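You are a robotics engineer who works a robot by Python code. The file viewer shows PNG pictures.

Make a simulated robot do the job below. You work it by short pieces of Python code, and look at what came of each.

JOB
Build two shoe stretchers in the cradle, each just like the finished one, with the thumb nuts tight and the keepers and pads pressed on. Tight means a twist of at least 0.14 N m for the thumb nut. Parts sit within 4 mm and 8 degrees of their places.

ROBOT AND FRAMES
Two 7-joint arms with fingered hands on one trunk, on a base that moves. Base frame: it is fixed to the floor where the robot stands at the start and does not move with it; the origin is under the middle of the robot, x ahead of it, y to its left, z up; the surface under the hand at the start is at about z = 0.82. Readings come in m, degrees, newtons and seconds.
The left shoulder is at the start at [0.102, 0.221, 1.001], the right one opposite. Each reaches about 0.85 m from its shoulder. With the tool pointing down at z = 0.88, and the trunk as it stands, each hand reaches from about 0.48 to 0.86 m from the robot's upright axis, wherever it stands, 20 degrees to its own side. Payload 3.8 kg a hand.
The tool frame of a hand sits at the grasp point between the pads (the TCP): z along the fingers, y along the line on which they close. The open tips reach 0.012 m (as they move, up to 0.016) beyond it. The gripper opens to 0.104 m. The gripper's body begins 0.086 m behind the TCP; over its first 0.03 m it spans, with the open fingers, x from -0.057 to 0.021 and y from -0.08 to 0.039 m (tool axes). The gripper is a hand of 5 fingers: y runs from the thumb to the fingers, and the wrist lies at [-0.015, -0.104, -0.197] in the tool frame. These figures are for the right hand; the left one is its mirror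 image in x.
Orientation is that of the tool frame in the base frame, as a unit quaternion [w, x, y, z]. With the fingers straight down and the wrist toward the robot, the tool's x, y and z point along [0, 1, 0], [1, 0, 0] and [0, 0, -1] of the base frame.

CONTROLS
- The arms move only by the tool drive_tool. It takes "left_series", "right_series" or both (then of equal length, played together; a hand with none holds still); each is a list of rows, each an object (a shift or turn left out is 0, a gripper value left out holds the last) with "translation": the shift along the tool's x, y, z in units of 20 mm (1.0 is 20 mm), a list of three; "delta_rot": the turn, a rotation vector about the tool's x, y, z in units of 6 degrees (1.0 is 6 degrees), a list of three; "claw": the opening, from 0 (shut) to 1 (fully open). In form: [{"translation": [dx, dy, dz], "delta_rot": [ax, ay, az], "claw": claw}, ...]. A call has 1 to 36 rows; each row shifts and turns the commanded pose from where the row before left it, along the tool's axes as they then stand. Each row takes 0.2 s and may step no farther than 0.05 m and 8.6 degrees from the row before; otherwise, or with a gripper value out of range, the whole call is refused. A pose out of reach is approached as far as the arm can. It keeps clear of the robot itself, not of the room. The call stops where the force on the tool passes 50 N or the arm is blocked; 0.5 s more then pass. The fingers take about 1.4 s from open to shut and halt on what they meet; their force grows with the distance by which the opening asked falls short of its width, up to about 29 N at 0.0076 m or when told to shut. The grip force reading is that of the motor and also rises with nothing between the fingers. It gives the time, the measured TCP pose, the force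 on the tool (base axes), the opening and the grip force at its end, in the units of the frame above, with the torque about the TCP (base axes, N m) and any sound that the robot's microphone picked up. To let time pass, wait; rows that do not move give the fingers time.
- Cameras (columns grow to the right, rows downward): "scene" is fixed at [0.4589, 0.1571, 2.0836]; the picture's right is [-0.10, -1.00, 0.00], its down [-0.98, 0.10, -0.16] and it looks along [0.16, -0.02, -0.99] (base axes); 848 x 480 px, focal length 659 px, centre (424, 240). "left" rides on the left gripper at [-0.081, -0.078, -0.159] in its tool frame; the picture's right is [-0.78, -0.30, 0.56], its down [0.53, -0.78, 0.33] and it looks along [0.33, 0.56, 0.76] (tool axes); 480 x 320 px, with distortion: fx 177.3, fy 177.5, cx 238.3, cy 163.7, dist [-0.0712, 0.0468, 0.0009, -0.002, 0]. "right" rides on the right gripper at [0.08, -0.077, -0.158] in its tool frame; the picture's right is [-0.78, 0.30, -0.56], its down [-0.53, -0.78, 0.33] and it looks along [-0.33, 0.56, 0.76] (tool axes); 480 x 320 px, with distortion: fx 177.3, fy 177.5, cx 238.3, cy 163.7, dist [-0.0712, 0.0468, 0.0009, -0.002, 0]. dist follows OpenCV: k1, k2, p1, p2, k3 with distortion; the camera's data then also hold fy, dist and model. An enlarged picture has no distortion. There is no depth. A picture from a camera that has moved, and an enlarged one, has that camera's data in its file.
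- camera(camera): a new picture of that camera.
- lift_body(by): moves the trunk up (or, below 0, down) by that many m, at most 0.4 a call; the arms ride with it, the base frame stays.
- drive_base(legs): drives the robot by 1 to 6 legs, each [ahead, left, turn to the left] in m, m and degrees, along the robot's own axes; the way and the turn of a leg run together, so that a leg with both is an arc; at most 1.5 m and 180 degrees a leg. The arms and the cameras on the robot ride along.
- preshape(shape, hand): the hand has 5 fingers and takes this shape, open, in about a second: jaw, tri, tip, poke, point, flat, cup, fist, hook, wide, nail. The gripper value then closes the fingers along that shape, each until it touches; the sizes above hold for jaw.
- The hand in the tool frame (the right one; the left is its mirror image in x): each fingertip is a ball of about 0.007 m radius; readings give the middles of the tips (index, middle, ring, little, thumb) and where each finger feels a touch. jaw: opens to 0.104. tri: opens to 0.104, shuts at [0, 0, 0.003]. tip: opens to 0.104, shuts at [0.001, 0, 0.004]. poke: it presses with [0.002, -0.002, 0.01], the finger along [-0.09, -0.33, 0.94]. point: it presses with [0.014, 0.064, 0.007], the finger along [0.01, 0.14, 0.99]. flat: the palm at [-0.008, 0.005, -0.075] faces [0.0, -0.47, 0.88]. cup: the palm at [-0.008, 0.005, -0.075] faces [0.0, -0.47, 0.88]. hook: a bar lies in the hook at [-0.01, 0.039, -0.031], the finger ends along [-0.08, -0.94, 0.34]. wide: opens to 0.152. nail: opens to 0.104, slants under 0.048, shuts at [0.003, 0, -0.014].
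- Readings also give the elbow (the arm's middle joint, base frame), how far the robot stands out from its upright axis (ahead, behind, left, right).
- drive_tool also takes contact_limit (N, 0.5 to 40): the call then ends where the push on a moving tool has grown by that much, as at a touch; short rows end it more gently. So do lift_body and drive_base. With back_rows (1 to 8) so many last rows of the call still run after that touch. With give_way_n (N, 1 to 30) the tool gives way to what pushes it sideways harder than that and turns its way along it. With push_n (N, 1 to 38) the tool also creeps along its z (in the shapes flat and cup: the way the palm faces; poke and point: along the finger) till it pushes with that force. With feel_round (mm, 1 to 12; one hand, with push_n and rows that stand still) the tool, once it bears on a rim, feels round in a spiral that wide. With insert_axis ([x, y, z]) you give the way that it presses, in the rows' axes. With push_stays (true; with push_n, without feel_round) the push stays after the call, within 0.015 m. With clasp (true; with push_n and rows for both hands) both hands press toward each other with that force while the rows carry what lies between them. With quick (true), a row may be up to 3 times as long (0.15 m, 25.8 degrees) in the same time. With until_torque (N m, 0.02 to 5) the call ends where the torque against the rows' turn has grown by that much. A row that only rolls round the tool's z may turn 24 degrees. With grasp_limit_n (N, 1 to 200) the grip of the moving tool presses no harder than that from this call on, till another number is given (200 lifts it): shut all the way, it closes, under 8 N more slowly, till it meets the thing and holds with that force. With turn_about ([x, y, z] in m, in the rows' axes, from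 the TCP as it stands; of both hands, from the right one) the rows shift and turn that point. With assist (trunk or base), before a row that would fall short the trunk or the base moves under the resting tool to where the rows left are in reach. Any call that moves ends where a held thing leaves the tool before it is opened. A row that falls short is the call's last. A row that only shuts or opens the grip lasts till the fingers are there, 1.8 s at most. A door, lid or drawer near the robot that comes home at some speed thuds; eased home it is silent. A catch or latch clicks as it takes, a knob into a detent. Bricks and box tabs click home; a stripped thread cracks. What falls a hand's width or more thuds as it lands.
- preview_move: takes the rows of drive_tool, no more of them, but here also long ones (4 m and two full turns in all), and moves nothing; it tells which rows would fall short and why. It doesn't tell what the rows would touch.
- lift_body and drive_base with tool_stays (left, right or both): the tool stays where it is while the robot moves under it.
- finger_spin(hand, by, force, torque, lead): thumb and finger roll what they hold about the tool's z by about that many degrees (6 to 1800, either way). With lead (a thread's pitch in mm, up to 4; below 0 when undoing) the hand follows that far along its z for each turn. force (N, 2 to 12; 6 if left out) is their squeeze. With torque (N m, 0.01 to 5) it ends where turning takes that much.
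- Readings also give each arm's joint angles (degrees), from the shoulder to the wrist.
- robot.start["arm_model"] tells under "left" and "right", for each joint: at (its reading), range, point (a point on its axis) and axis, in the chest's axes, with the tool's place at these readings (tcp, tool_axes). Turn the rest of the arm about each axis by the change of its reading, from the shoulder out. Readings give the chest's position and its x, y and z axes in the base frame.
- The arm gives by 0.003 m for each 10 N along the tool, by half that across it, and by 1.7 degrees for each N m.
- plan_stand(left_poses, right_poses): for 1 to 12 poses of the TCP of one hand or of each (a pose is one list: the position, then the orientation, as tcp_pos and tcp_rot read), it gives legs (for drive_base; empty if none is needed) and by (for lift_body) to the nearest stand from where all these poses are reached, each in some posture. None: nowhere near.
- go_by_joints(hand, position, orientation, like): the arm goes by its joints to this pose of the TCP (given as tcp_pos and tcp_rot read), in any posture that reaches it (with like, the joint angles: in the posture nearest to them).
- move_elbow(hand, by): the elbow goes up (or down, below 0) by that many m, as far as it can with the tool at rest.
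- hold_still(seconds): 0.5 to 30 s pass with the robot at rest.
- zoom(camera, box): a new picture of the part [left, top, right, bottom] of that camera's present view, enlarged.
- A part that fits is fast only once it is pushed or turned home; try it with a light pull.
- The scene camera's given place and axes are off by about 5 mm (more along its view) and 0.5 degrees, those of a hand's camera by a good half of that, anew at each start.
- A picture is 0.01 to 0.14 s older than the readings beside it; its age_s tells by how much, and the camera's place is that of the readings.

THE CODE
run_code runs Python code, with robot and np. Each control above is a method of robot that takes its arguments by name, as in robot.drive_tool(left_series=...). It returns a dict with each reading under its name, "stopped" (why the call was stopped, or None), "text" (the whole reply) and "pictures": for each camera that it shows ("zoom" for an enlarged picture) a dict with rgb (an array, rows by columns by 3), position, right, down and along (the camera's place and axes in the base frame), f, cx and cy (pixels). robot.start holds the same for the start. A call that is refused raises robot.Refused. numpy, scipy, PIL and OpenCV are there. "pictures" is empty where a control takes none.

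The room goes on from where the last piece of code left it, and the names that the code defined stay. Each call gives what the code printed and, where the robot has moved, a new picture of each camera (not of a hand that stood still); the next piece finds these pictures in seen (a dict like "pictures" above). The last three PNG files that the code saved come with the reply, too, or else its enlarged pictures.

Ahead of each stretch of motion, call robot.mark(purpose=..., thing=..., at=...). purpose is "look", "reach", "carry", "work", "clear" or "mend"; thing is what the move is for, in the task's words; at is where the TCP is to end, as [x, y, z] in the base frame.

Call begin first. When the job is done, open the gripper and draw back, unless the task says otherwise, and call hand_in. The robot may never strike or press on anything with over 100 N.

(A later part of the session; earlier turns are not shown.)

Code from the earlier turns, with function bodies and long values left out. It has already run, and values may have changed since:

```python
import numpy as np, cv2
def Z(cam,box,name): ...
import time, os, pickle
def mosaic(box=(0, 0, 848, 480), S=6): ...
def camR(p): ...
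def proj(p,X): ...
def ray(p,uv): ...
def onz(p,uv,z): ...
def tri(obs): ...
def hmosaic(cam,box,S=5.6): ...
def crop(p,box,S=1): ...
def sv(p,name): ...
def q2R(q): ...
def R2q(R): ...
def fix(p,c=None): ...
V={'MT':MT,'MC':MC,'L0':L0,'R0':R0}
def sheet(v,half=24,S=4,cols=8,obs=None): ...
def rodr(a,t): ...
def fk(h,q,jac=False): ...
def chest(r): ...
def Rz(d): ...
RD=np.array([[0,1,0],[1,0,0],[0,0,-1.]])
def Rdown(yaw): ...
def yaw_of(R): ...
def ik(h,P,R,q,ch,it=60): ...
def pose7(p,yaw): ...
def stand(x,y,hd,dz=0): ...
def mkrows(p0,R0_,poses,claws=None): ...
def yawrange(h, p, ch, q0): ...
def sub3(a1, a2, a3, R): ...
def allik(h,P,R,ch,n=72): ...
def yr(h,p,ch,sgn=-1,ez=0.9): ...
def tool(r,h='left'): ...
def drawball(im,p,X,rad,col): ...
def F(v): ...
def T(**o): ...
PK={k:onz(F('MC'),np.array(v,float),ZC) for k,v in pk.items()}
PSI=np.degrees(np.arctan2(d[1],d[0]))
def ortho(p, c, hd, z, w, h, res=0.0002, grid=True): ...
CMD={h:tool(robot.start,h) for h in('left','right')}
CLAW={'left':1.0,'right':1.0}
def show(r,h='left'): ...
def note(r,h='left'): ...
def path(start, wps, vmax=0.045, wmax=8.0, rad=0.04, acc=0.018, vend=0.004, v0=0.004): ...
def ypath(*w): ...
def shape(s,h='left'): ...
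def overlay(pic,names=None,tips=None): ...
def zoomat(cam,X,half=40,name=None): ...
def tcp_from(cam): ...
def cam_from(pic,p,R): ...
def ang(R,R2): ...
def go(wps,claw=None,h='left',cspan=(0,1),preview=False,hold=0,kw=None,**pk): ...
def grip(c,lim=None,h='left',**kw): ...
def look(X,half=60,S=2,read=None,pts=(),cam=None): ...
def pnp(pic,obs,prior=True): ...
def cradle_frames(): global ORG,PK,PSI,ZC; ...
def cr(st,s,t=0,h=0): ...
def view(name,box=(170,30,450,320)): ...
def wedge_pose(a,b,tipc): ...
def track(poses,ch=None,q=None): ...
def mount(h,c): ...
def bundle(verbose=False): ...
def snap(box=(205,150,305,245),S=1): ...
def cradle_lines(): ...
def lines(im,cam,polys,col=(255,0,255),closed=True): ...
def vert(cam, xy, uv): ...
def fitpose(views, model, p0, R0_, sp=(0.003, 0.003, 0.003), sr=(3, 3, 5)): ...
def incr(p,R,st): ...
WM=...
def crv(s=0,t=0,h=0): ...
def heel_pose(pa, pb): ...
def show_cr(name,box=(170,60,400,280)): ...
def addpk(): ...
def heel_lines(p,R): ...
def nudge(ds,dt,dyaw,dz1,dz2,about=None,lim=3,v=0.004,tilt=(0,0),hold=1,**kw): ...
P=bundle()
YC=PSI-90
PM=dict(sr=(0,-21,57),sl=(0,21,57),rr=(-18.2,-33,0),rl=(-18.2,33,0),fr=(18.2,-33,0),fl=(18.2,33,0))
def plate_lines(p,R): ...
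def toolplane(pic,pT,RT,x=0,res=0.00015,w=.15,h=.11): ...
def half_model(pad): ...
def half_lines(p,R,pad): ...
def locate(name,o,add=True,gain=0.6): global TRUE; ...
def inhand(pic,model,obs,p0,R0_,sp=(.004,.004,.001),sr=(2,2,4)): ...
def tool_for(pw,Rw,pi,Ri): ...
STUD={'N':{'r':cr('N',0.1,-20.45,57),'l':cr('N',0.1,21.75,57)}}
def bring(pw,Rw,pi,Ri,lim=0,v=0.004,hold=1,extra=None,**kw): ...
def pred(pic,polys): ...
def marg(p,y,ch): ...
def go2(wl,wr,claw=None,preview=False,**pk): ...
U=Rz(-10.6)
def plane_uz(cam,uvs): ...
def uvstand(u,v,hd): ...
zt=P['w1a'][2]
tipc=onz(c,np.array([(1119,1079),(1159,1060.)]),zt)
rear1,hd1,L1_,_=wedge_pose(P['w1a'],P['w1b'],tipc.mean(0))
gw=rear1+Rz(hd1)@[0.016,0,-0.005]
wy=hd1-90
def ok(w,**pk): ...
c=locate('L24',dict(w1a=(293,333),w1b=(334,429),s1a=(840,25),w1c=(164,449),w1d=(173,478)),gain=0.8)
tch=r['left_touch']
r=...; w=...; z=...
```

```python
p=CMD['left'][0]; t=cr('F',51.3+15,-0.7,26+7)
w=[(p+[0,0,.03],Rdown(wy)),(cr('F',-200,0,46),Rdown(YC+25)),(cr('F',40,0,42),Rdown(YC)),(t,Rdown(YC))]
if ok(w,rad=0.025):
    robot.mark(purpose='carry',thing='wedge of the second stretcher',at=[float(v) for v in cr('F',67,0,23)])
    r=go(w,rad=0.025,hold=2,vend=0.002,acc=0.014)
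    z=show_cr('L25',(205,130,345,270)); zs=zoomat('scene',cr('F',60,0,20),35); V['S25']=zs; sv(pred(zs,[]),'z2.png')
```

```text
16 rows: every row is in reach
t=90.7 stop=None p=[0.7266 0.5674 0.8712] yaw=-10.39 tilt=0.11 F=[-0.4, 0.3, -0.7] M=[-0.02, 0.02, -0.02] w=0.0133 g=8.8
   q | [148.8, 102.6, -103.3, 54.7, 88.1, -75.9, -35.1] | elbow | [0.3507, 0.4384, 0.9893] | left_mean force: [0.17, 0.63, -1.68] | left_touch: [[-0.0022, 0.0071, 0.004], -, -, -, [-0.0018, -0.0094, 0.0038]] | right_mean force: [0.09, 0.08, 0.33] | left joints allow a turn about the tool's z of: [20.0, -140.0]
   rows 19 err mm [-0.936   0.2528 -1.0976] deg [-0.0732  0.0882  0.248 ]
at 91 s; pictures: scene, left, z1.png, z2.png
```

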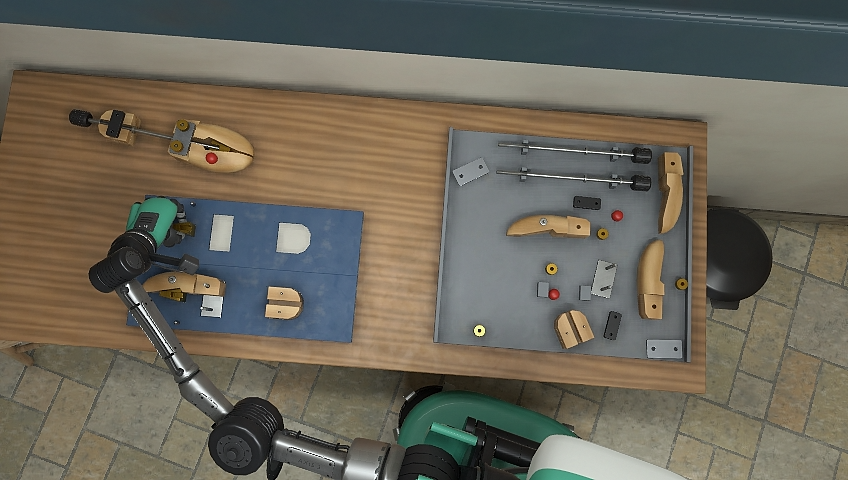

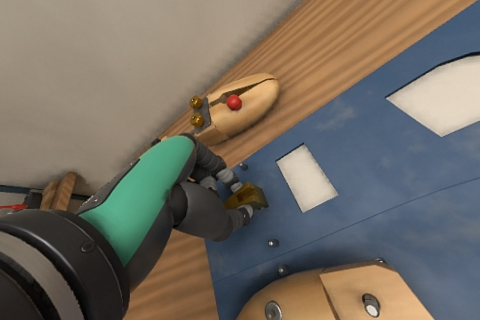

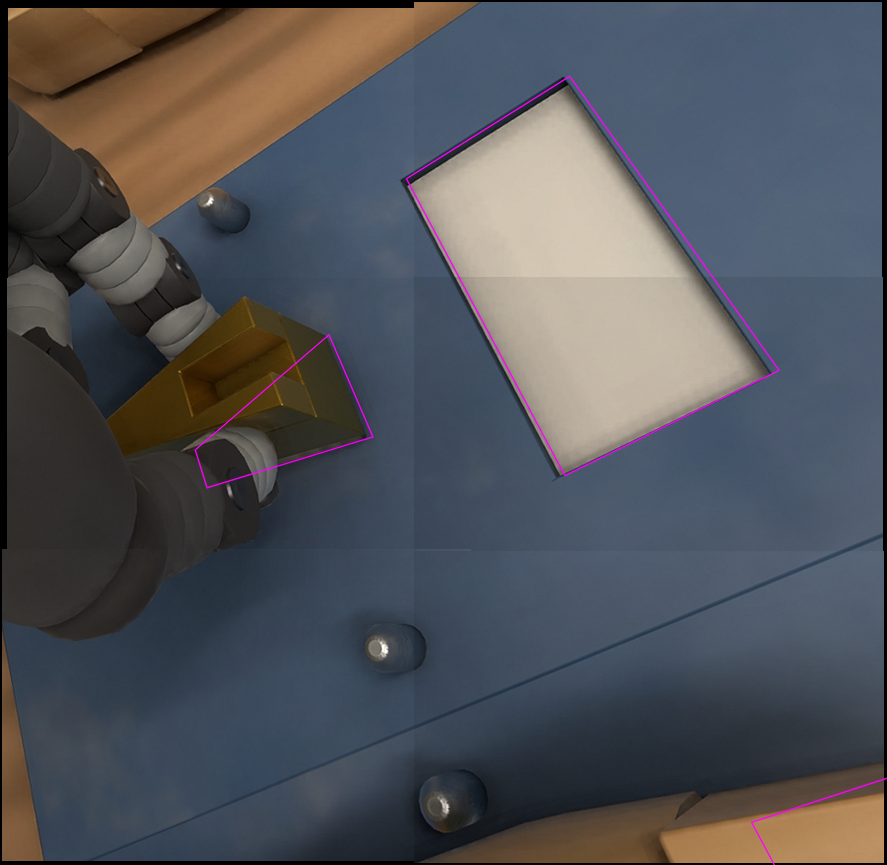

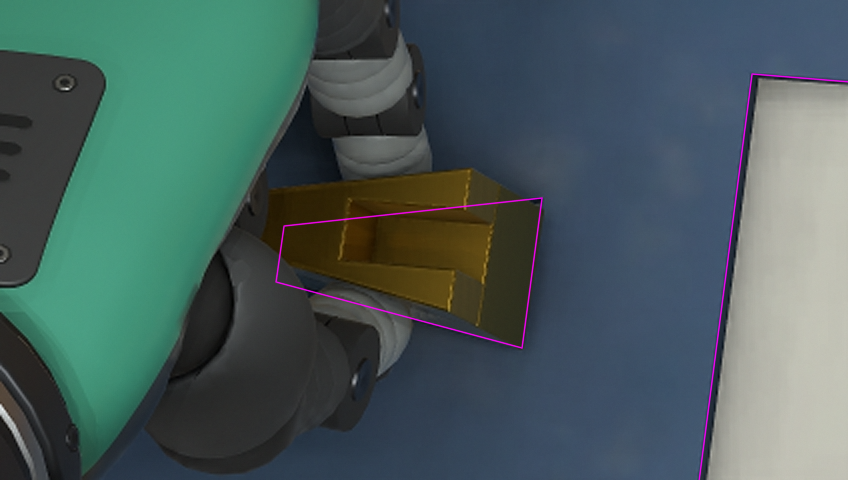

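```python
c=locate('L25',dict(Fp0=(401,180),Fp1=(564,77),Fp2=(771,374),Fp3=(555,478),post0=(207,199),post1=(377,649),post2=(437,806)),gain=0.8)
pT,RT=TRUE
pw,Rw=fitpose([(c,dict(rr=(246,297),rl=(283,403),sfr=(180,372),sfl=(192,417),srr=(255,326),srl=(274,372),rlb=(366,436))),(fix(V['S25']),dict(rr=(470,169),rl=(449,312),sfr=(348,199),sfl=(340,262),srr=(465,209),srl=(454,270),rlb=(522,346)))],WM,pT+Rz(PSI)@[-.015,0,.0045],Rz(PSI),sp=(.003,.003,.0007))
print(incr(pw,Rw,'F'),'bottom rear',incr(pw+Rw@[0,0,-.0315],Rw,'F')[0],'bottom tip',incr(pw+Rw@[.0385,0,-.0315],Rw,'F')[0])
print(np.round(((PK['Fw']-ORG['F'])@Rz(PSI))[:,:2]*1000,1).tolist())
```

```text
pnp res [-0.6, 0.5, 1.0, -0.0, -0.8, -0.3, 3.9, -0.6, -0.5, 0.7, -0.1, -0.4, -0.3, 0.4] d [ 1.2583 -0.4072  0.2844] [-0.0349  0.015  -0.0579]
  vision tcp [0.7266 0.5672 0.8703] yaw -10.35 minus cmd [-0.9128  0.1005 -1.9822] [ 0.066  -0.0133  0.2853] minus reading [ 0.0232 -0.1523 -0.8846]
fit res [-1.8, 1.7, -0.8, 0.8, -0.3, 0.2, 1.7, 1.8, -1.0, -0.1, -2.7, 1.7, -2.1, -2.2, 0.8, 0.8, 0.8, -2.9, 2.4, 0.1, 0.9, -0.9, 0.1, -1.3, 1.6, 1.0, -0.5, 1.5]
  shift [-1.1055 -1.9324  1.0427] turn [-0.8496  1.5239 -0.4366] sd [0.16 0.14 0.37] [0.35 0.47 0.36]
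(array([49.13,  0.95, 36.56]), array([ 1.34,  1.12, -0.44])) bottom rear [48.52  1.68  5.08] bottom tip [87.01  1.4   4.32]
[[90.5, -4.6], [50.4, -12.2], [50.4, 12.0], [90.6, 4.5]]
at 91 s; pictures: none, as the robot has not moved
```

```python
pi,Ri=RT.T@(pw-pT),RT.T@Rw
Rw2=Rz(.4)@Rw; pw2=cr('F',51.2,-0.1,3.2)-Rw2@[0,0,-.0315]
r=bring(pw2,Rw2,pi,Ri,lim=3.5,v=0.003,extra=np.array([0,0,-.0068]),hold=1)
print('tcp',incr(np.array(r['left_tcp_pos']),Rw,'F')[0])
zs=zoomat('scene',cr('F',60,0,20),35); z=snap()
wl_=[[cr('F',51.2+WM[k][0],WM[k][1],28.5) for k in('rl','rr','tr','tl')]]
sv(np.hstack([z['rgb'][:480,:520],lines(zs['rgb'].copy(),fix(zs),wl_,(0,255,0))]),'z1.png')
```

```text
t=91.8 stop=None p=[0.7296 0.5696 0.8628] yaw=-10.39 tilt=0.11 F=[0.1, -0.4, -0.2] M=[0.0, -0.01, -0.02] w=0.0133 g=9.1
   q | [148.4, 102.2, -104.9, 53.1, 89.6, -74.4, -36.3] | elbow | [0.352, 0.4404, 0.9894] | left_touch: [[-0.0017, 0.0069, 0.0036], -, -, -, [-0.002, -0.0095, 0.0025]] | left joints allow a turn about the tool's z of: [20.0, -140.0]
   rows 5 err mm [0.8469 0.0116 1.1597] deg [-0.1398  0.1007 -0.4373]
tcp [69.09 -2.28 23.5 ]
at 92 s; pictures: scene, left, z1.png
```

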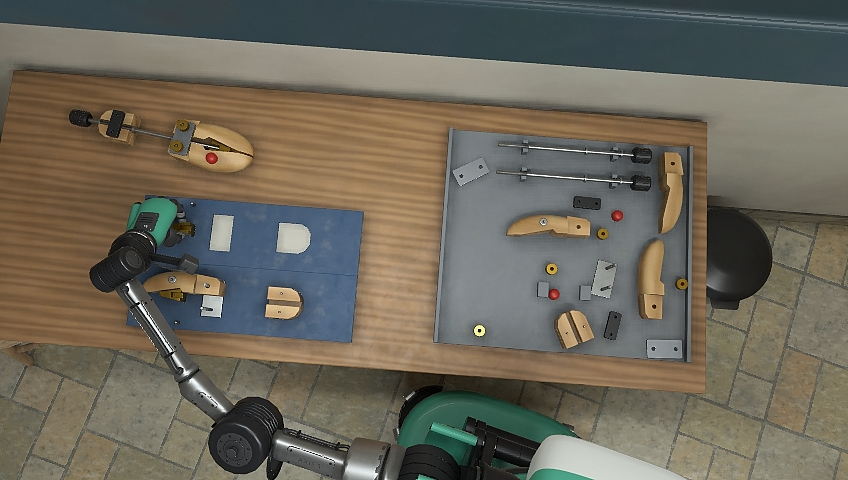

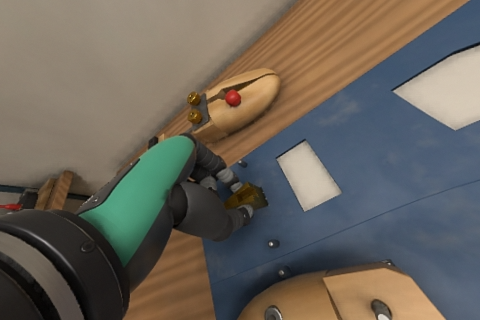

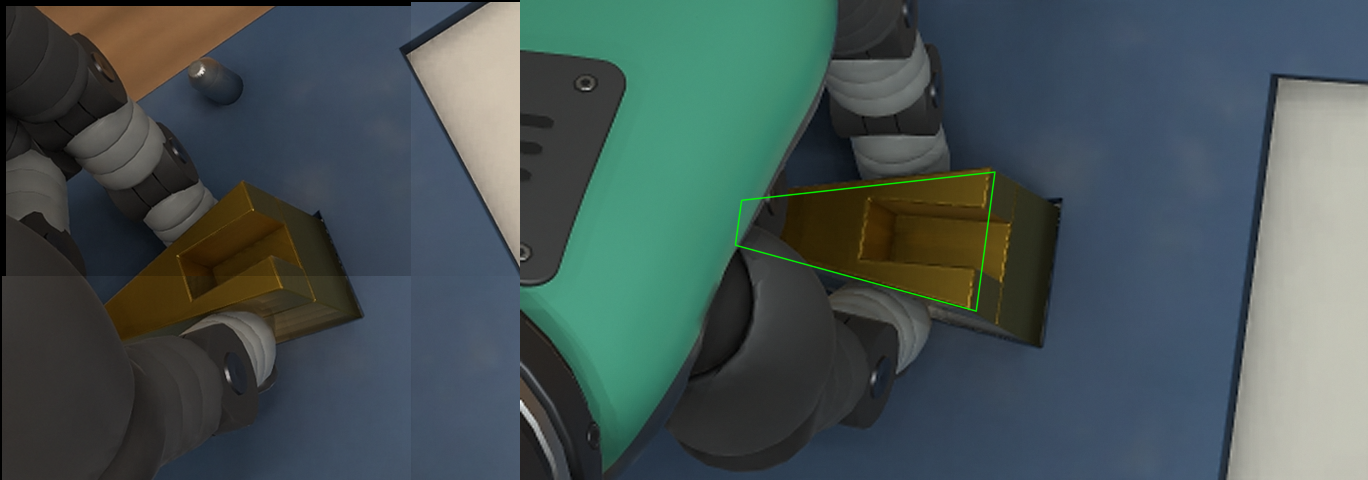

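```python
pc=(P['p2far']+P['p2near'])/2; d=P['p2far']-P['p2near']; py=np.degrees(np.arctan2(d[1],d[0])); print(pc,py,np.linalg.norm(d))
p,R=CMD['left']
w=[(p+crv(0,0,65),R),(np.array([pc[0]+.004,pc[1]+.02,0.94]),Rdown(py)),(np.array([pc[0],pc[1],pc[2]+.014]),Rdown(py))]
if ok(w,rad=0.03):
    robot.mark(purpose='clear',thing='wedge of the second stretcher',at=[float(v) for v in p+crv(0,0,65)])
    r=grip(0.3)
    robot.mark(purpose='reach',thing='stud plate of the second stretcher',at=[float(pc[0]),float(pc[1]),float(pc[2]-.015)])
    r=go(w,claw=0.6,cspan=(0.3,0.8),rad=0.03,hold=2,vend=0.002,acc=0.014)
    z=view('L26',(190,110,400,290)); sv(overlay(z,tips=r),'z1.png')
    zs=zoomat('scene',cr('F',60,0,20),35); sv(lines(zs['rgb'].copy(),fix(zs),wl_,(0,255,0))[100:400,200:650],'z2.png')
```

```text
[ 0.548  -0.2135  0.8889] -21.829749153869063 0.04173336358648268
22 rows: every row is in reach
t=93.5 stop=None p=[0.7292 0.5697 0.8627] yaw=-10.39 tilt=0.11 F=[-1.0, 0.0, -0.1] M=[-0.01, -0.05, 0.0] w=0.0313 g=0.0
   q | [148.4, 102.2, -104.9, 53.2, 89.6, -74.4, -36.3] | elbow | [0.3514, 0.4414, 0.9896] | left_mean force: [0.21, 0.11, 0.02] | right_mean force: [0.0, 0.04, 0.09] | left joints allow a turn about the tool's z of: [20.0, -140.0]
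   tips [[0.0004, 0.0232, 0.0042], [0.0087, -0.0047, -0.0479], [0.0006, -0.0234, 0.0029]]
t=98.6 stop=None p=[ 0.545  -0.2129  0.9045] yaw=-22.02 tilt=0.16 F=[0.8, -0.7, -0.5] M=[-0.01, -0.01, 0.0] w=0.0616 g=0.1
   q | [135.7, 27.5, -102.4, 112.4, 75.8, -79.7, 90.0] | elbow | [0.5156, 0.1606, 1.1367] | left_mean force: [0.08, -0.57, -0.09] | right_mean force: [0.18, -0.1, 0.4] | left joints allow a turn about the tool's z of: [210.0, -130.0]
   rows 25 err mm [-2.956   0.5969  1.5669] deg [-0.1591  0.0307 -0.1862]
at 99 s; pictures: scene, left, z1.png, z2.png
```

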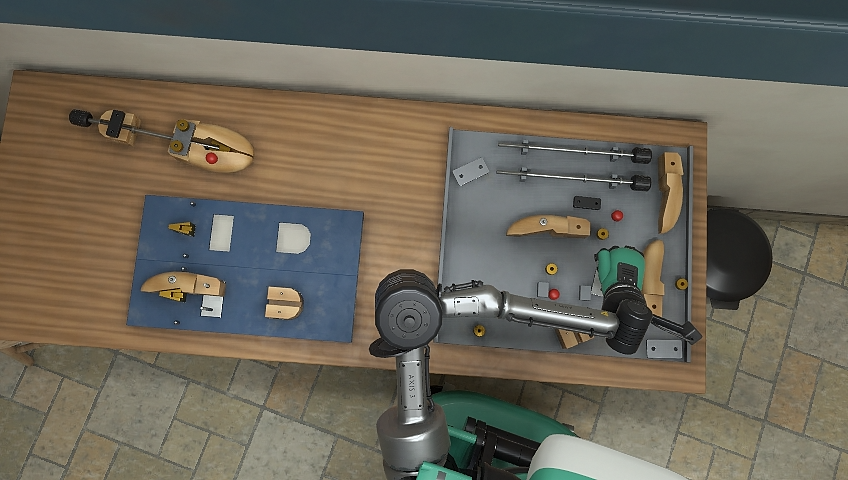

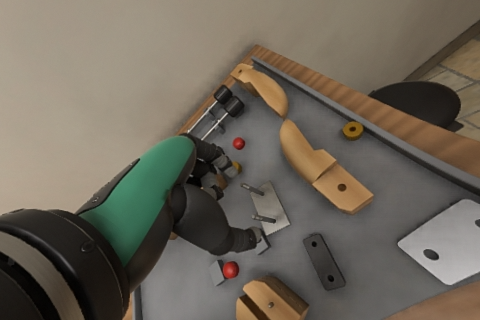

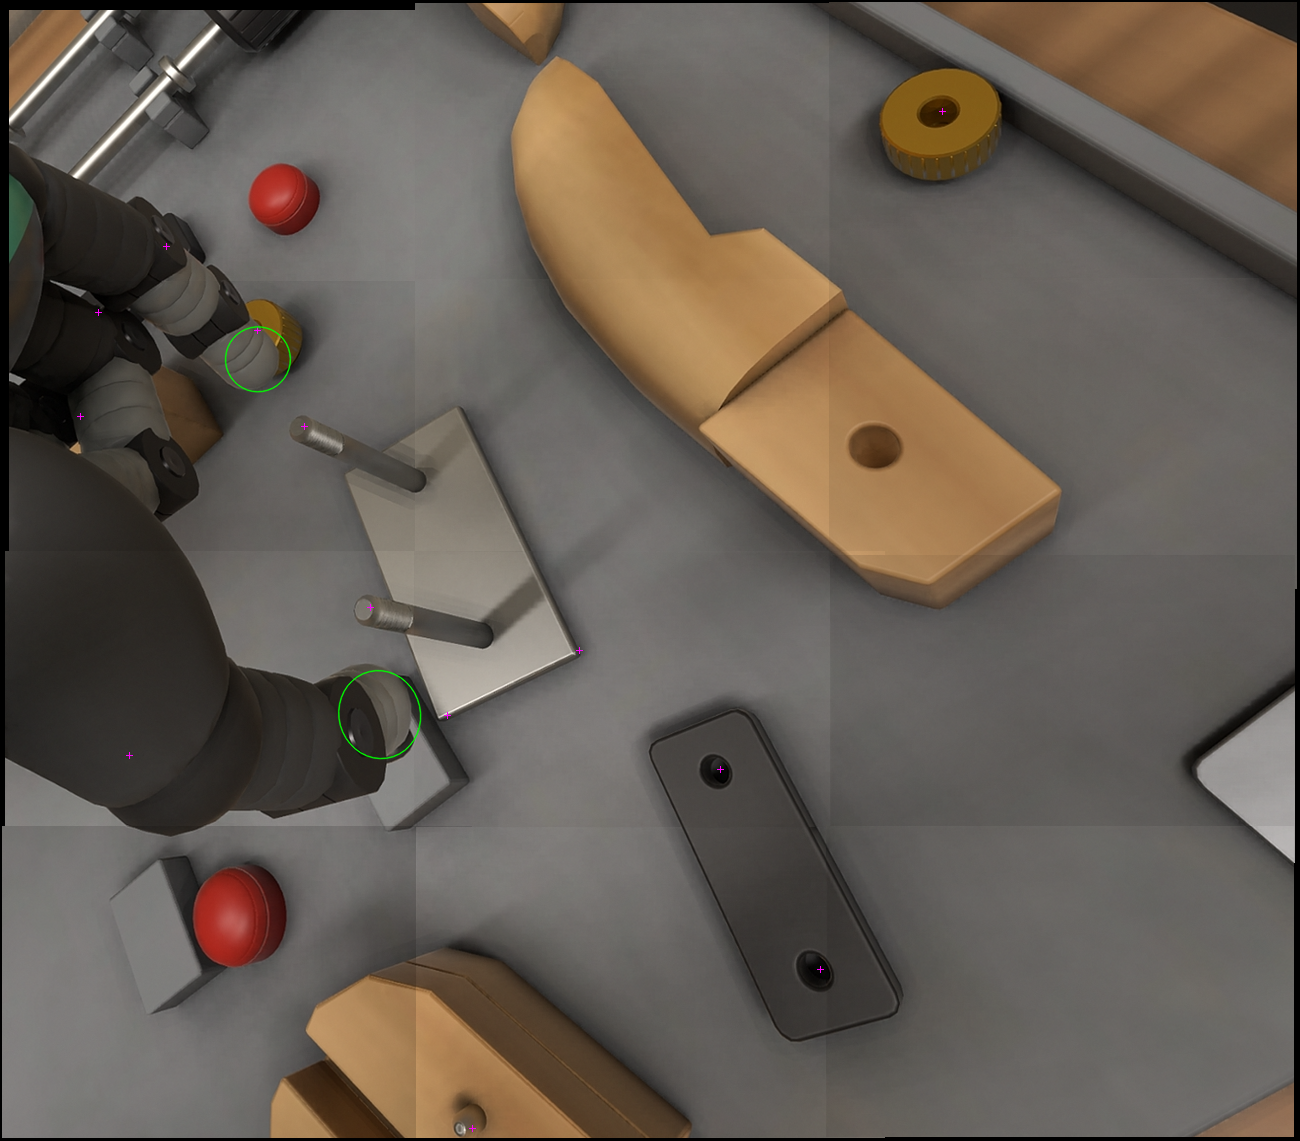

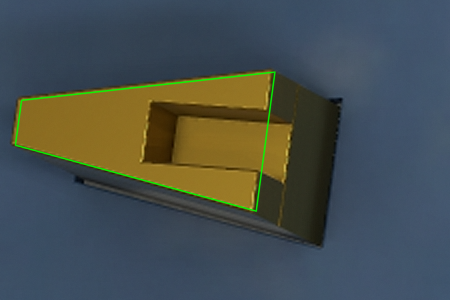

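```python
c=locate('L26',dict(p2far=(298,429),p2near=(363,609),p2c3=(441,717),p2c4=(576,653),k2a=(716,771),k2b=(815,970),n4=(938,111),h2b=(460,1128)),gain=0.8)
t0=time.time(); P0=dict(P); P=bundle(); P={**P0,**P}; print(time.time()-t0)
O0=dict(ORG); PSI0=PSI; cradle_frames(); addpk(); YC=PSI-90
for k in STUD['N']: STUD['N'][k]=ORG['N']+Rz(PSI-PSI0)@(STUD['N'][k]-O0['N'])
pc=(P['p2far']+P['p2near'])/2; d=P['p2far']-P['p2near']; py=np.degrees(np.arctan2(d[1],d[0])); print(pc,py,np.linalg.norm(d))
CMD['left']=tcp_from(F('L26')); print(CMD['left'][0])
r=go(ypath((pc[0],pc[1],pc[2]+.004,py),(pc[0],pc[1],pc[2]-.0145,py)),vend=0.002,acc=0.008,hold=1)
z=view('L27',(205,130,345,270)); sv(overlay(z,tips=r),'z1.png')
```

```text
pnp res [0.5, -1.8, 1.3, -0.8, 1.5, -0.3, -2.1, -1.9, -1.7, 0.3, -1.2, 1.1, -0.7, 0.3, 4.4, 2.8] d [ 1.6088 -0.2974  0.2293] [-0.0421 -0.0839  0.0066]
  vision tcp [ 0.545  -0.2126  0.9055] yaw -21.86 minus cmd [-2.9173  0.9415  2.5637] [-0.0348 -0.1069 -0.0272] minus reading [0.0387 0.3446 0.9968]
scene [ 2.6679 -2.8129  1.9656] [-0.2623  0.6748  0.6589] sd [2.1994 2.2927 1.0949]
left [ 0.6613 -1.9017  1.5731] [ 0.1319 -0.0797  0.0456] sd [0.4013 0.354  0.607 ]
right [  2.6717  -0.708  -10.0788] [-0.159   0.3668  0.1465] sd [0.6092 0.6072 0.8975]
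mount [ -82.0056  -75.8435 -158.069 ]
L0 [-0.2 -0.1  1.4] [-0.04 -0.   -0.06] vision-reading, -cmd [-0.6 -0.   1.2] [-0.1   0.06  0.03] 
R0 [ 0.8 -0.8 -0.1] [-0.03  0.09  0.04] vision-reading, -cmd
L1 [-0.4 -1.3  0.3] [-0.01  0.04 -0.07] vision-reading, -cmd [-1.4  0.2 -0.2] [0.13 0.03 0.  ] 
L2 [ 0.1 -1.   0.2] [-0.   -0.03  0.03] vision-reading, -cmd [-0.4  1.  -0.2] [ 0.18 -0.01 -0.05] 
L3 [-1.2  1.3 -0.1] [ 0.09  0.02 -0.  ] vision-reading, -cmd [-1.7  4.   0. ] [-0.26 -0.11 -0.01] [-1.7  4.   0. ]
R1 [1.4 0.4 0.9] [ 0.02 -0.01 -0.01] vision-reading, -cmd
L4 [ 0.1 -1.2  0.3] [ 0.01  0.07 -0.06] vision-reading, -cmd [0.4 0.2 0.6] [ 0.02 -0.13  0.09] [ 0.5 -1.1 -0.2]
L6 [-0.7  0.1 -0.9] [0.05 0.05 0.04] vision-reading, -cmd [-0.1  0.7  0.3] [-0.05 -0.01  0.01] [-0.4  1.6 -0.4]
L7 [ 0.7 -0.5  0.3] [ 0.03 -0.   -0.03] vision-reading, -cmd [-0.4  0.4  0.3] [0.07 0.08 0.04] [-0.7 -2.  -1.4]
L9 [ 0.3 -1.8 -0.1] [-0.01  0.02 -0.03] vision-reading, -cmd [-2.3  0.7 -0.4] [ 0.01 -0.06 -0.08] [1.7 2.2 1.6]
L10 [ 0.  -0.9  0.1] [-0.04 -0.03  0.11] vision-reading, -cmd [-1.   1.   0.7] [ 0.13  0.14 -0.03] [-1.1 -0.1 -0.8]
L11 [ 0.2 -0.   0.4] [-0.02 -0.03 -0.05] vision-reading, -cmd [-0.7  0.3 -1.3] [0.03 0.1  0.07] [-0.1  0.3  0.9]
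L14 [-0.  -0.2  0.4] [ 0.09 -0.03  0.16] vision-reading, -cmd [-0.4  0.1  0.1] [ 0.16  0.04 -0.02] [-1.6  0.9 -1.4]
L15 [ 1.1 -0.5  0.1] [ 0.13  0.05 -0.  ] vision-reading, -cmd [-0.1 -0.8  0.5] [ 0.03 -0.17  0.05] [1.8 0.1 0.1]
L17 [-0.5  0.3 -0.4] [-0.04  0.03  0.07] vision-reading, -cmd [ 0.4  0.8 -0.4] [ 0.01  0.02 -0.01] [0.4 0.4 3.5]
L19 [ 0.1 -0.3 -0.1] [-0.06 -0.02 -0.01] vision-reading, -cmd [-1.1  0.8  0.7] [ 0.15 -0.04 -0.03] [-0.3  0.7  2.6]
L20 [ 0.1 -0.1  1.3] [-0.01  0.03  0.06] vision-reading, -cmd [-1.2 -0.3 -0.2] [ 0.03 -0.02 -0.17] [-0.2 -0.2 -0.3]
L23 [-0.1 -0.8  0.1] [ 0.   -0.06 -0.  ] vision-reading, -cmd [-0.3 -0.7  0.8] [0.17 0.11 0.07] [-0.3 -0.7  0.8]
L24 [0.8 0.1 0.5] [-0.01  0.01  0.01] vision-reading, -cmd [-0.3  0.3 -0.4] [-0.07  0.08 -0.08] [ 2.1 -1.4 -0.5]
L25 [ 0.7 -0.4  0.5] [-0.04  0.02 -0.06] vision-reading, -cmd [ 0.3  0.3 -0.7] [ 0.14 -0.09  0.05] [-0.6  0.6 -1.8]
L26 [ 1.4 -0.2  0.2] [-0.02 -0.05 -0.05] vision-reading, -cmd [-0.   0.4  1.1] [ 0.06 -0.13  0.18] [-3.   1.   2.6]
tips [[-0.9, -0.8], [-0.4, 1.2], [-2.3, 2.8], [-5.3, -3.4], [-1.1, 0.3], [-0.2, 0.7], [1.0, 2.4], [-0.1, -1.3], [2.8, 2.6], [-2.0, 0.8]]
15.681293249130249
0.8395301985235005 79.34660108775803 {'N': array([0.592 , 0.5257, 0.8395]), 'F': array([0.7148, 0.5025, 0.8395])}
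[ 0.5478 -0.2133  0.8891] -21.833713095028756 0.04160381189358409
[ 0.545  -0.2125  0.9056]
t=99.8 stop=None p=[ 0.5493 -0.2147  0.8746] yaw=-22.02 tilt=0.16 F=[-0.3, -0.1, -0.6] M=[0.02, -0.01, -0.01] w=0.0616 g=0.1
   q | [133.5, 27.1, -105.3, 113.2, 72.1, -77.3, 92.4] | elbow | [0.52, 0.1598, 1.1245] | left joints allow a turn about the tool's z of: [220.0, -130.0]
   rows 5 err mm [ 1.506  -1.3936 -0.0178] deg [-0.1591  0.0307 -0.1822]
at 100 s; pictures: scene, left, z1.png
```

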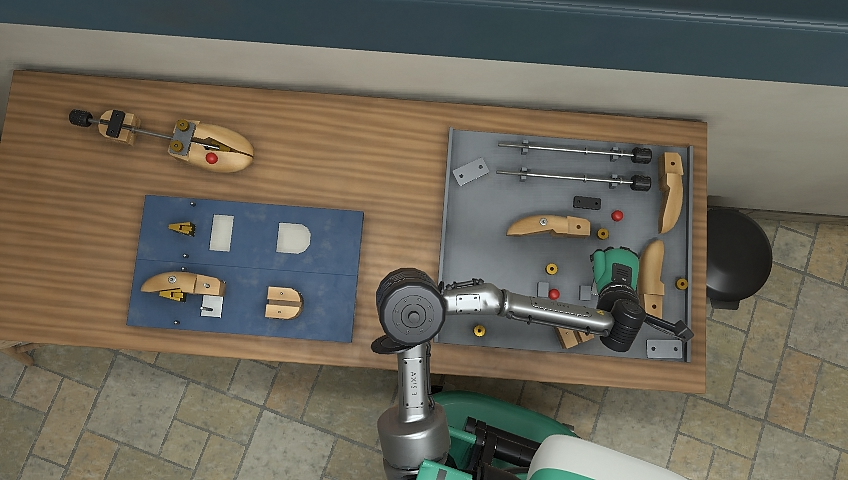

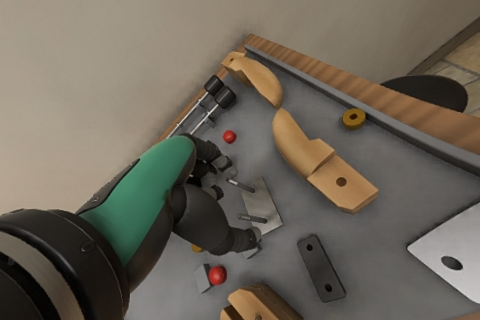

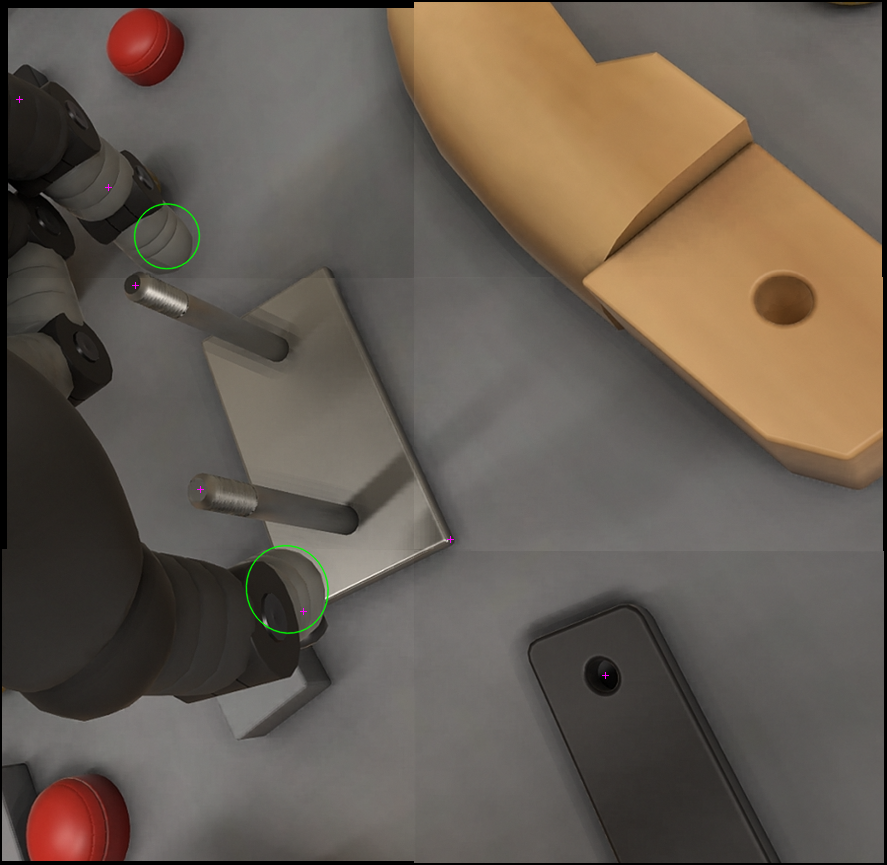

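```python
c=locate('L27',dict(p2far=(133,286),p2near=(197,491),p2c4=(447,541),k2a=(602,676)),gain=1)
p,R=TRUE; a=R.T@(P['p2far']-p)*1000; b=R.T@(P['p2near']-p)*1000; print('studs in tool',a,b)
dx=(a[0]+b[0])/2
r=note(robot.drive_tool(left_series=[{'translation':[float(np.clip(dx,-.4,.4))/20,1.8/20,0]},{'claw':0.0}],grasp_limit_n=4)); CLAW['left']=0
CMD['left']=(p+R@[np.clip(dx,-.4,.4)/1000,.0018,0],R); print(np.array(r['left_fingertips'])[[0,4]])
z=snap(); V['L28']=z; sv(np.hstack([V['L12']['rgb'][:,:520],z['rgb'][:,:520]]),'z1.png')
```

```text
pnp res [-0.3, 0.7, -0.0, -0.5, 0.6, -0.8, -0.2, 0.5] d [ 0.4899 -0.206  -0.0658] [ 0.0085  0.0334 -0.0223]
  vision tcp [ 0.5482 -0.2132  0.8751] yaw -21.84 minus cmd [0.3655 0.118  0.5104] [-0.1749 -0.0119 -0.0086] minus reading [-1.1405  1.5116  0.5282]
studs in tool [ -0.2808  20.5251 -13.9474] [ -0.2873 -21.0786 -14.031 ]
t=101.4 stop=None p=[ 0.5493 -0.2148  0.8735] yaw=-22.02 tilt=0.16 F=[0.0, -0.4, 1.0] M=[-0.03, 0.02, -0.05] w=0.0431 g=4.0
   q | [133.3, 26.9, -105.3, 112.9, 72.0, -77.3, 92.3] | elbow | [0.5209, 0.1572, 1.1286] | left_touch: [[0.0004, 0.0227, 0.0035], -, -, -, [0.0, -0.0257, 0.0028]] | left joints allow a turn about the tool's z of: [220.0, -130.0]
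[[ 0.0001  0.0284  0.0036]
 [ 0.0005 -0.0305  0.003 ]]
at 101 s; pictures: scene, left, z1.png
```

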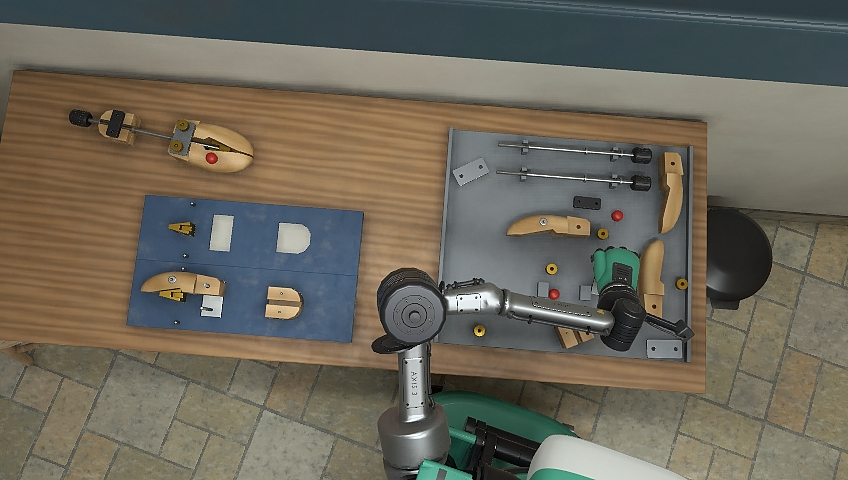

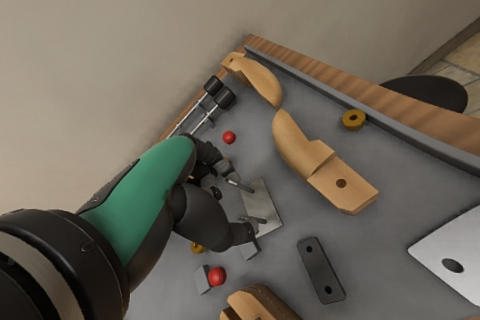

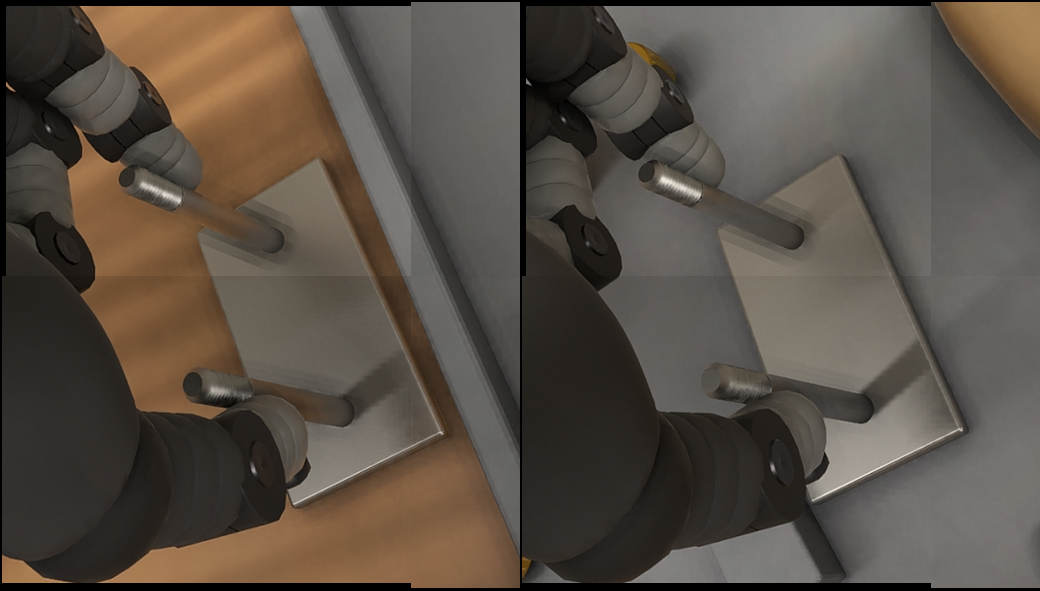

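```python
p,R=CMD['left']; zc=0.858+0.046
w=[(np.array([p[0]+.002,p[1],zc]),Rdown(py)),(np.array([0.575,-0.05,zc]),Rdown(py+3)),(cr('F',-230,0,57),Rdown(YC)),(cr('F',0,-1.6,51),Rdown(YC))]
if ok(w,vmax=0.032,acc=0.007,vend=0.002,v0=0.002,rad=0.03):
    robot.mark(purpose='carry',thing='stud plate of the second stretcher',at=[float(v) for v in cr('F',0,-2,43)])
    r=go(w,vmax=0.032,acc=0.007,vend=0.002,v0=0.002,rad=0.03,hold=2)
    z=show_cr('L29',(205,130,345,270))
    zs=zoomat('scene',cr('F',0,0,10),42); V['S29']=zs; sv(pred(zs,[]),'z2.png')
```

```text
28 rows: every row is in reach
t=107.6 stop=None p=[0.7173 0.5015 0.8925] yaw=-10.87 tilt=0.26 F=[-1.3, 0.0, -1.1] M=[0.01, 0.0, 0.0] w=0.043 g=4.3
   q | [147.6, 108.8, -99.0, 75.4, 83.0, -79.5, -21.0] | elbow | [0.3267, 0.4468, 0.9686] | left_mean force: [-0.09, -0.13, -0.73] | left_touch: [[0.0002, 0.0234, 0.0036], -, -, -, [-0.0003, -0.0255, 0.0033]] | right_mean force: [-0.44, 0.24, -0.24] | left joints allow a turn about the tool's z of: [50.0, -120.0]
   rows 30 err mm [ 0.9151 -0.6818  1.9698] deg [ 0.2495  0.0581 -0.2196]
at 108 s; pictures: scene, left, z1.png, z2.png
```

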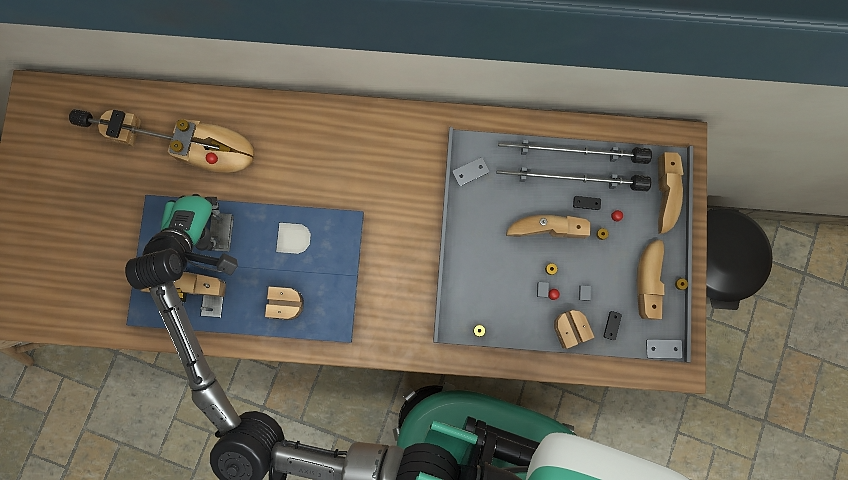

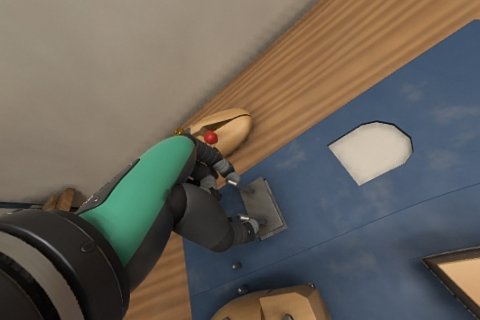

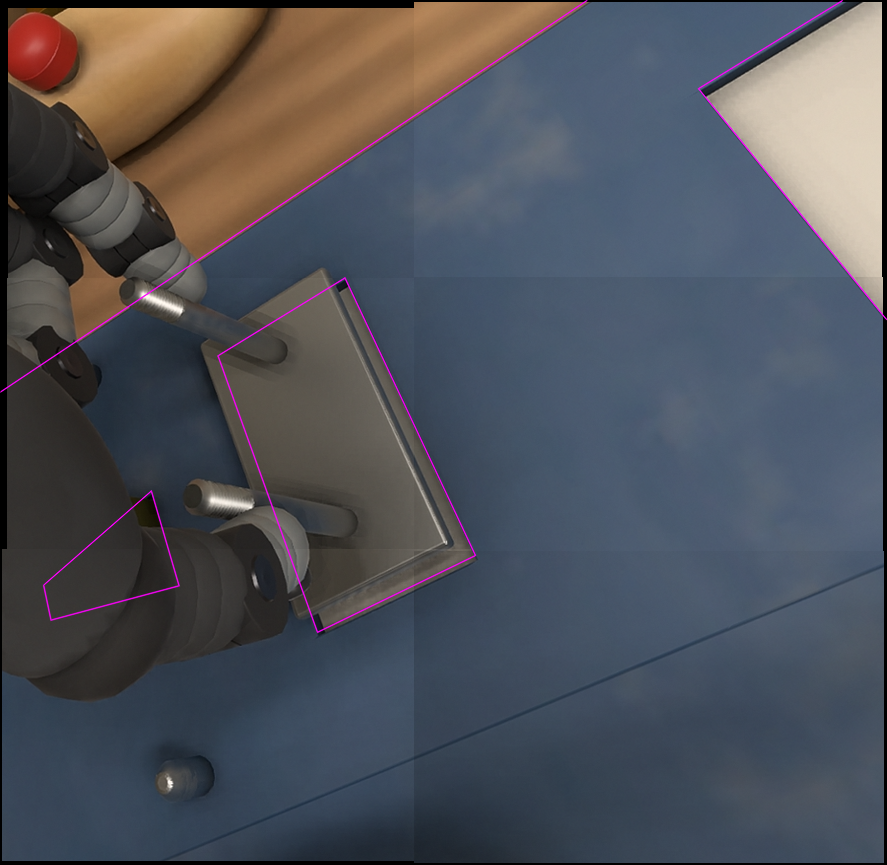

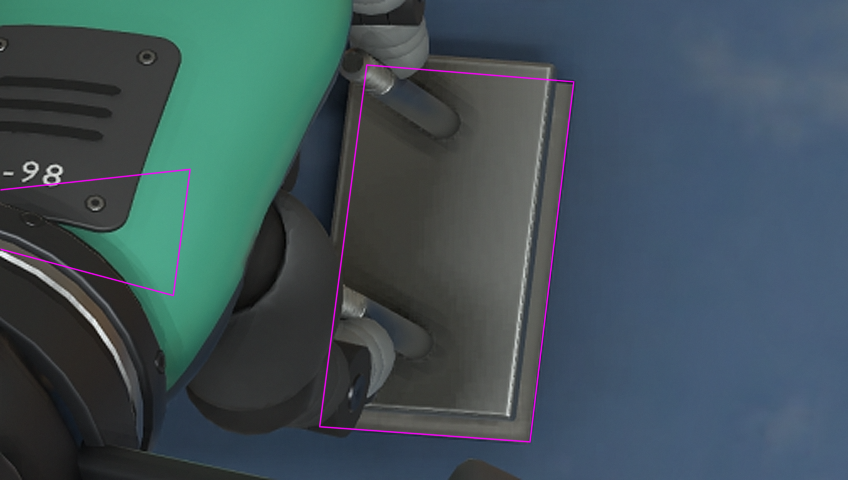

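```python
c=locate('L29',dict(Fp1=(345,279),Fp2=(476,557),Fp3=(319,636),Fh0=(699,90),post1=(165,783)),gain=0.8)
pT,RT=TRUE
pp_,Rp=fitpose([(c,dict(sr=(127,293),sl=(192,497),rr=(324,270),rl=(446,543),fr=(203,345),fl=(299,616))),(fix(V['S29']),dict(rr=(548,68),rl=(510,413),sr=(352,63)))],PM,pT+crv(0,1.6,-43),Rz(PSI),sp=(.003,.003,.001))
print(incr(pp_,Rp,'F'),incr(pT,RT@RD.T@Rz(90),'F'))
pi,Ri=RT.T@(pp_-pT),RT.T@Rp
r=bring(cr('F',0,0,4.2),Rz(PSI),pi,Ri,v=0.003,hold=2)
z=snap(); zs=zoomat('scene',cr('F',0,0,10),42)
sv(np.hstack([z['rgb'][:560,:520],np.vstack([lines(pred(zs,[]),fix(zs),plate_lines(cr('F',0,0,4.2),Rz(PSI)),(0,255,0)),np.zeros((80,848,3),np.uint8)])]),'z1.png')
```

```text
pnp res [0.4, 0.9, -0.3, 1.8, -0.6, -0.9, 0.4, -0.5, 0.1, -0.7] d [-0.1451 -0.2384  0.4982] [0.0731 0.053  0.1107]
  vision tcp [0.7175 0.5017 0.892 ] yaw -10.93 minus cmd [ 1.1506 -0.439   1.4601] [ 0.2696  0.1234 -0.2809] minus reading [ 0.2355  0.2428 -0.5097]
fit res [0.2, -1.6, 0.7, 0.3, -2.6, 0.5, -0.9, -2.1, 0.1, 1.8, -0.4, -1.6, 4.6, 0.8, -0.2, 1.7, -1.4, 0.4]
  shift [ 0.7935 -0.0919  0.0081] turn [-0.8958  0.3054  0.0574] sd [0.2  0.18 0.41] [0.2  0.17 0.21]
(array([-0.16, -2.01,  9.47]), array([0.13, 0.94, 0.06])) (array([-0.22, -2.81, 52.46]), array([ 0.17, -0.24, -0.28]))
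t=108.5 stop=None p=[0.7175 0.5012 0.8868] yaw=-10.71 tilt=0.83 F=[-0.1, -0.4, -0.8] M=[0.02, -0.03, 0.02] w=0.0435 g=4.2
   q | [147.2, 109.9, -99.3, 77.0, 82.5, -78.6, -20.7] | elbow | [0.3233, 0.4476, 0.966] | left_mean force: [0.07, -0.16, -1.26] | left_touch: [[-0.0005, 0.0223, 0.0044], -, -, -, [0.0002, -0.0242, 0.0028]] | right_mean force: [-0.28, -0.09, -0.06] | left joints allow a turn about the tool's z of: [50.0, -160.0]
   rows 4 err mm [ 2.1384 -0.4009  0.0828] deg [-0.3751 -0.0583  0.2772]
at 109 s; pictures: scene, left, z1.png
```

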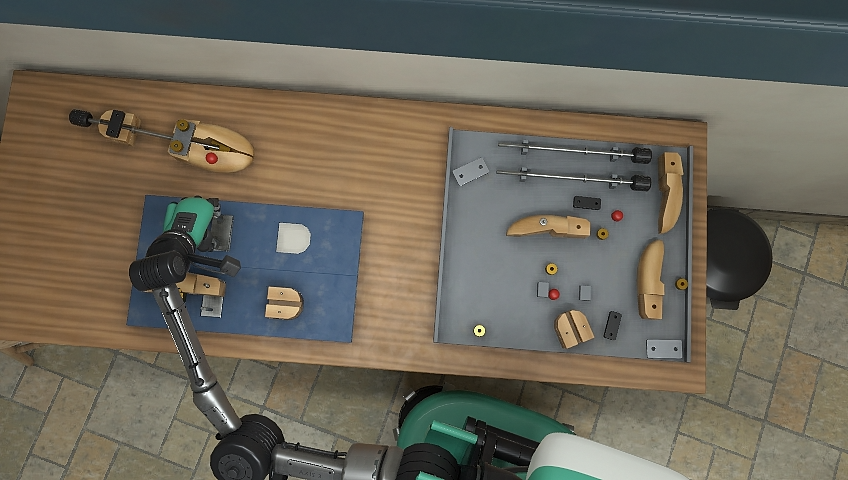

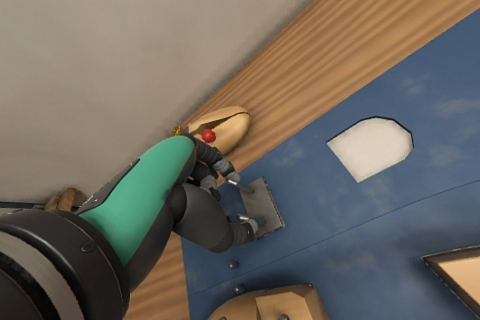

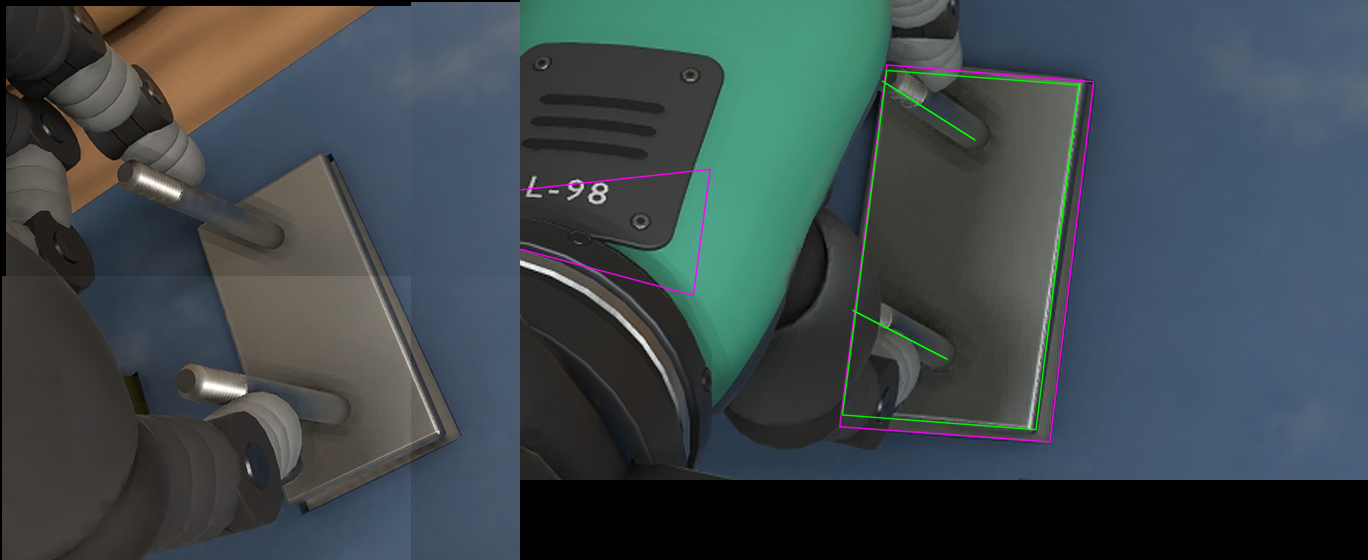

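```python
r=nudge(-0.5,0.7,1.0,0.2,4.6,lim=3,v=0.0015,hold=1)
z=snap(); zs=zoomat('scene',cr('F',0,0,10),42)
sv(np.hstack([z['rgb'][:560,:520],np.vstack([lines(zs['rgb'].copy(),fix(zs),plate_lines(cr('F',0,0,0),Rz(PSI)),(0,255,0)),np.zeros((80,848,3),np.uint8)])]),'z1.png')
```

```text
t=109.8 stop=None p=[0.7152 0.5009 0.8823] yaw=-9.66 tilt=0.90 F=[0.3, 0.5, 0.2] M=[-0.01, 0.03, -0.02] w=0.0427 g=3.5
   q | [146.8, 110.5, -99.6, 77.7, 82.1, -77.8, -19.6] | elbow | [0.3231, 0.4448, 0.9597] | left_touch: [[-0.0001, 0.0232, 0.0042], -, -, -, [-0.0017, -0.0246, 0.0026]] | left joints allow a turn about the tool's z of: [50.0, -160.0]
   rows 5 err mm [ 0.6187 -0.3389  0.1828] deg [-0.2882  0.0013  0.3345]
   tcp in cradle [  -1.6269 -125.6464   42.7698]
at 110 s; pictures: scene, left, z1.png
```

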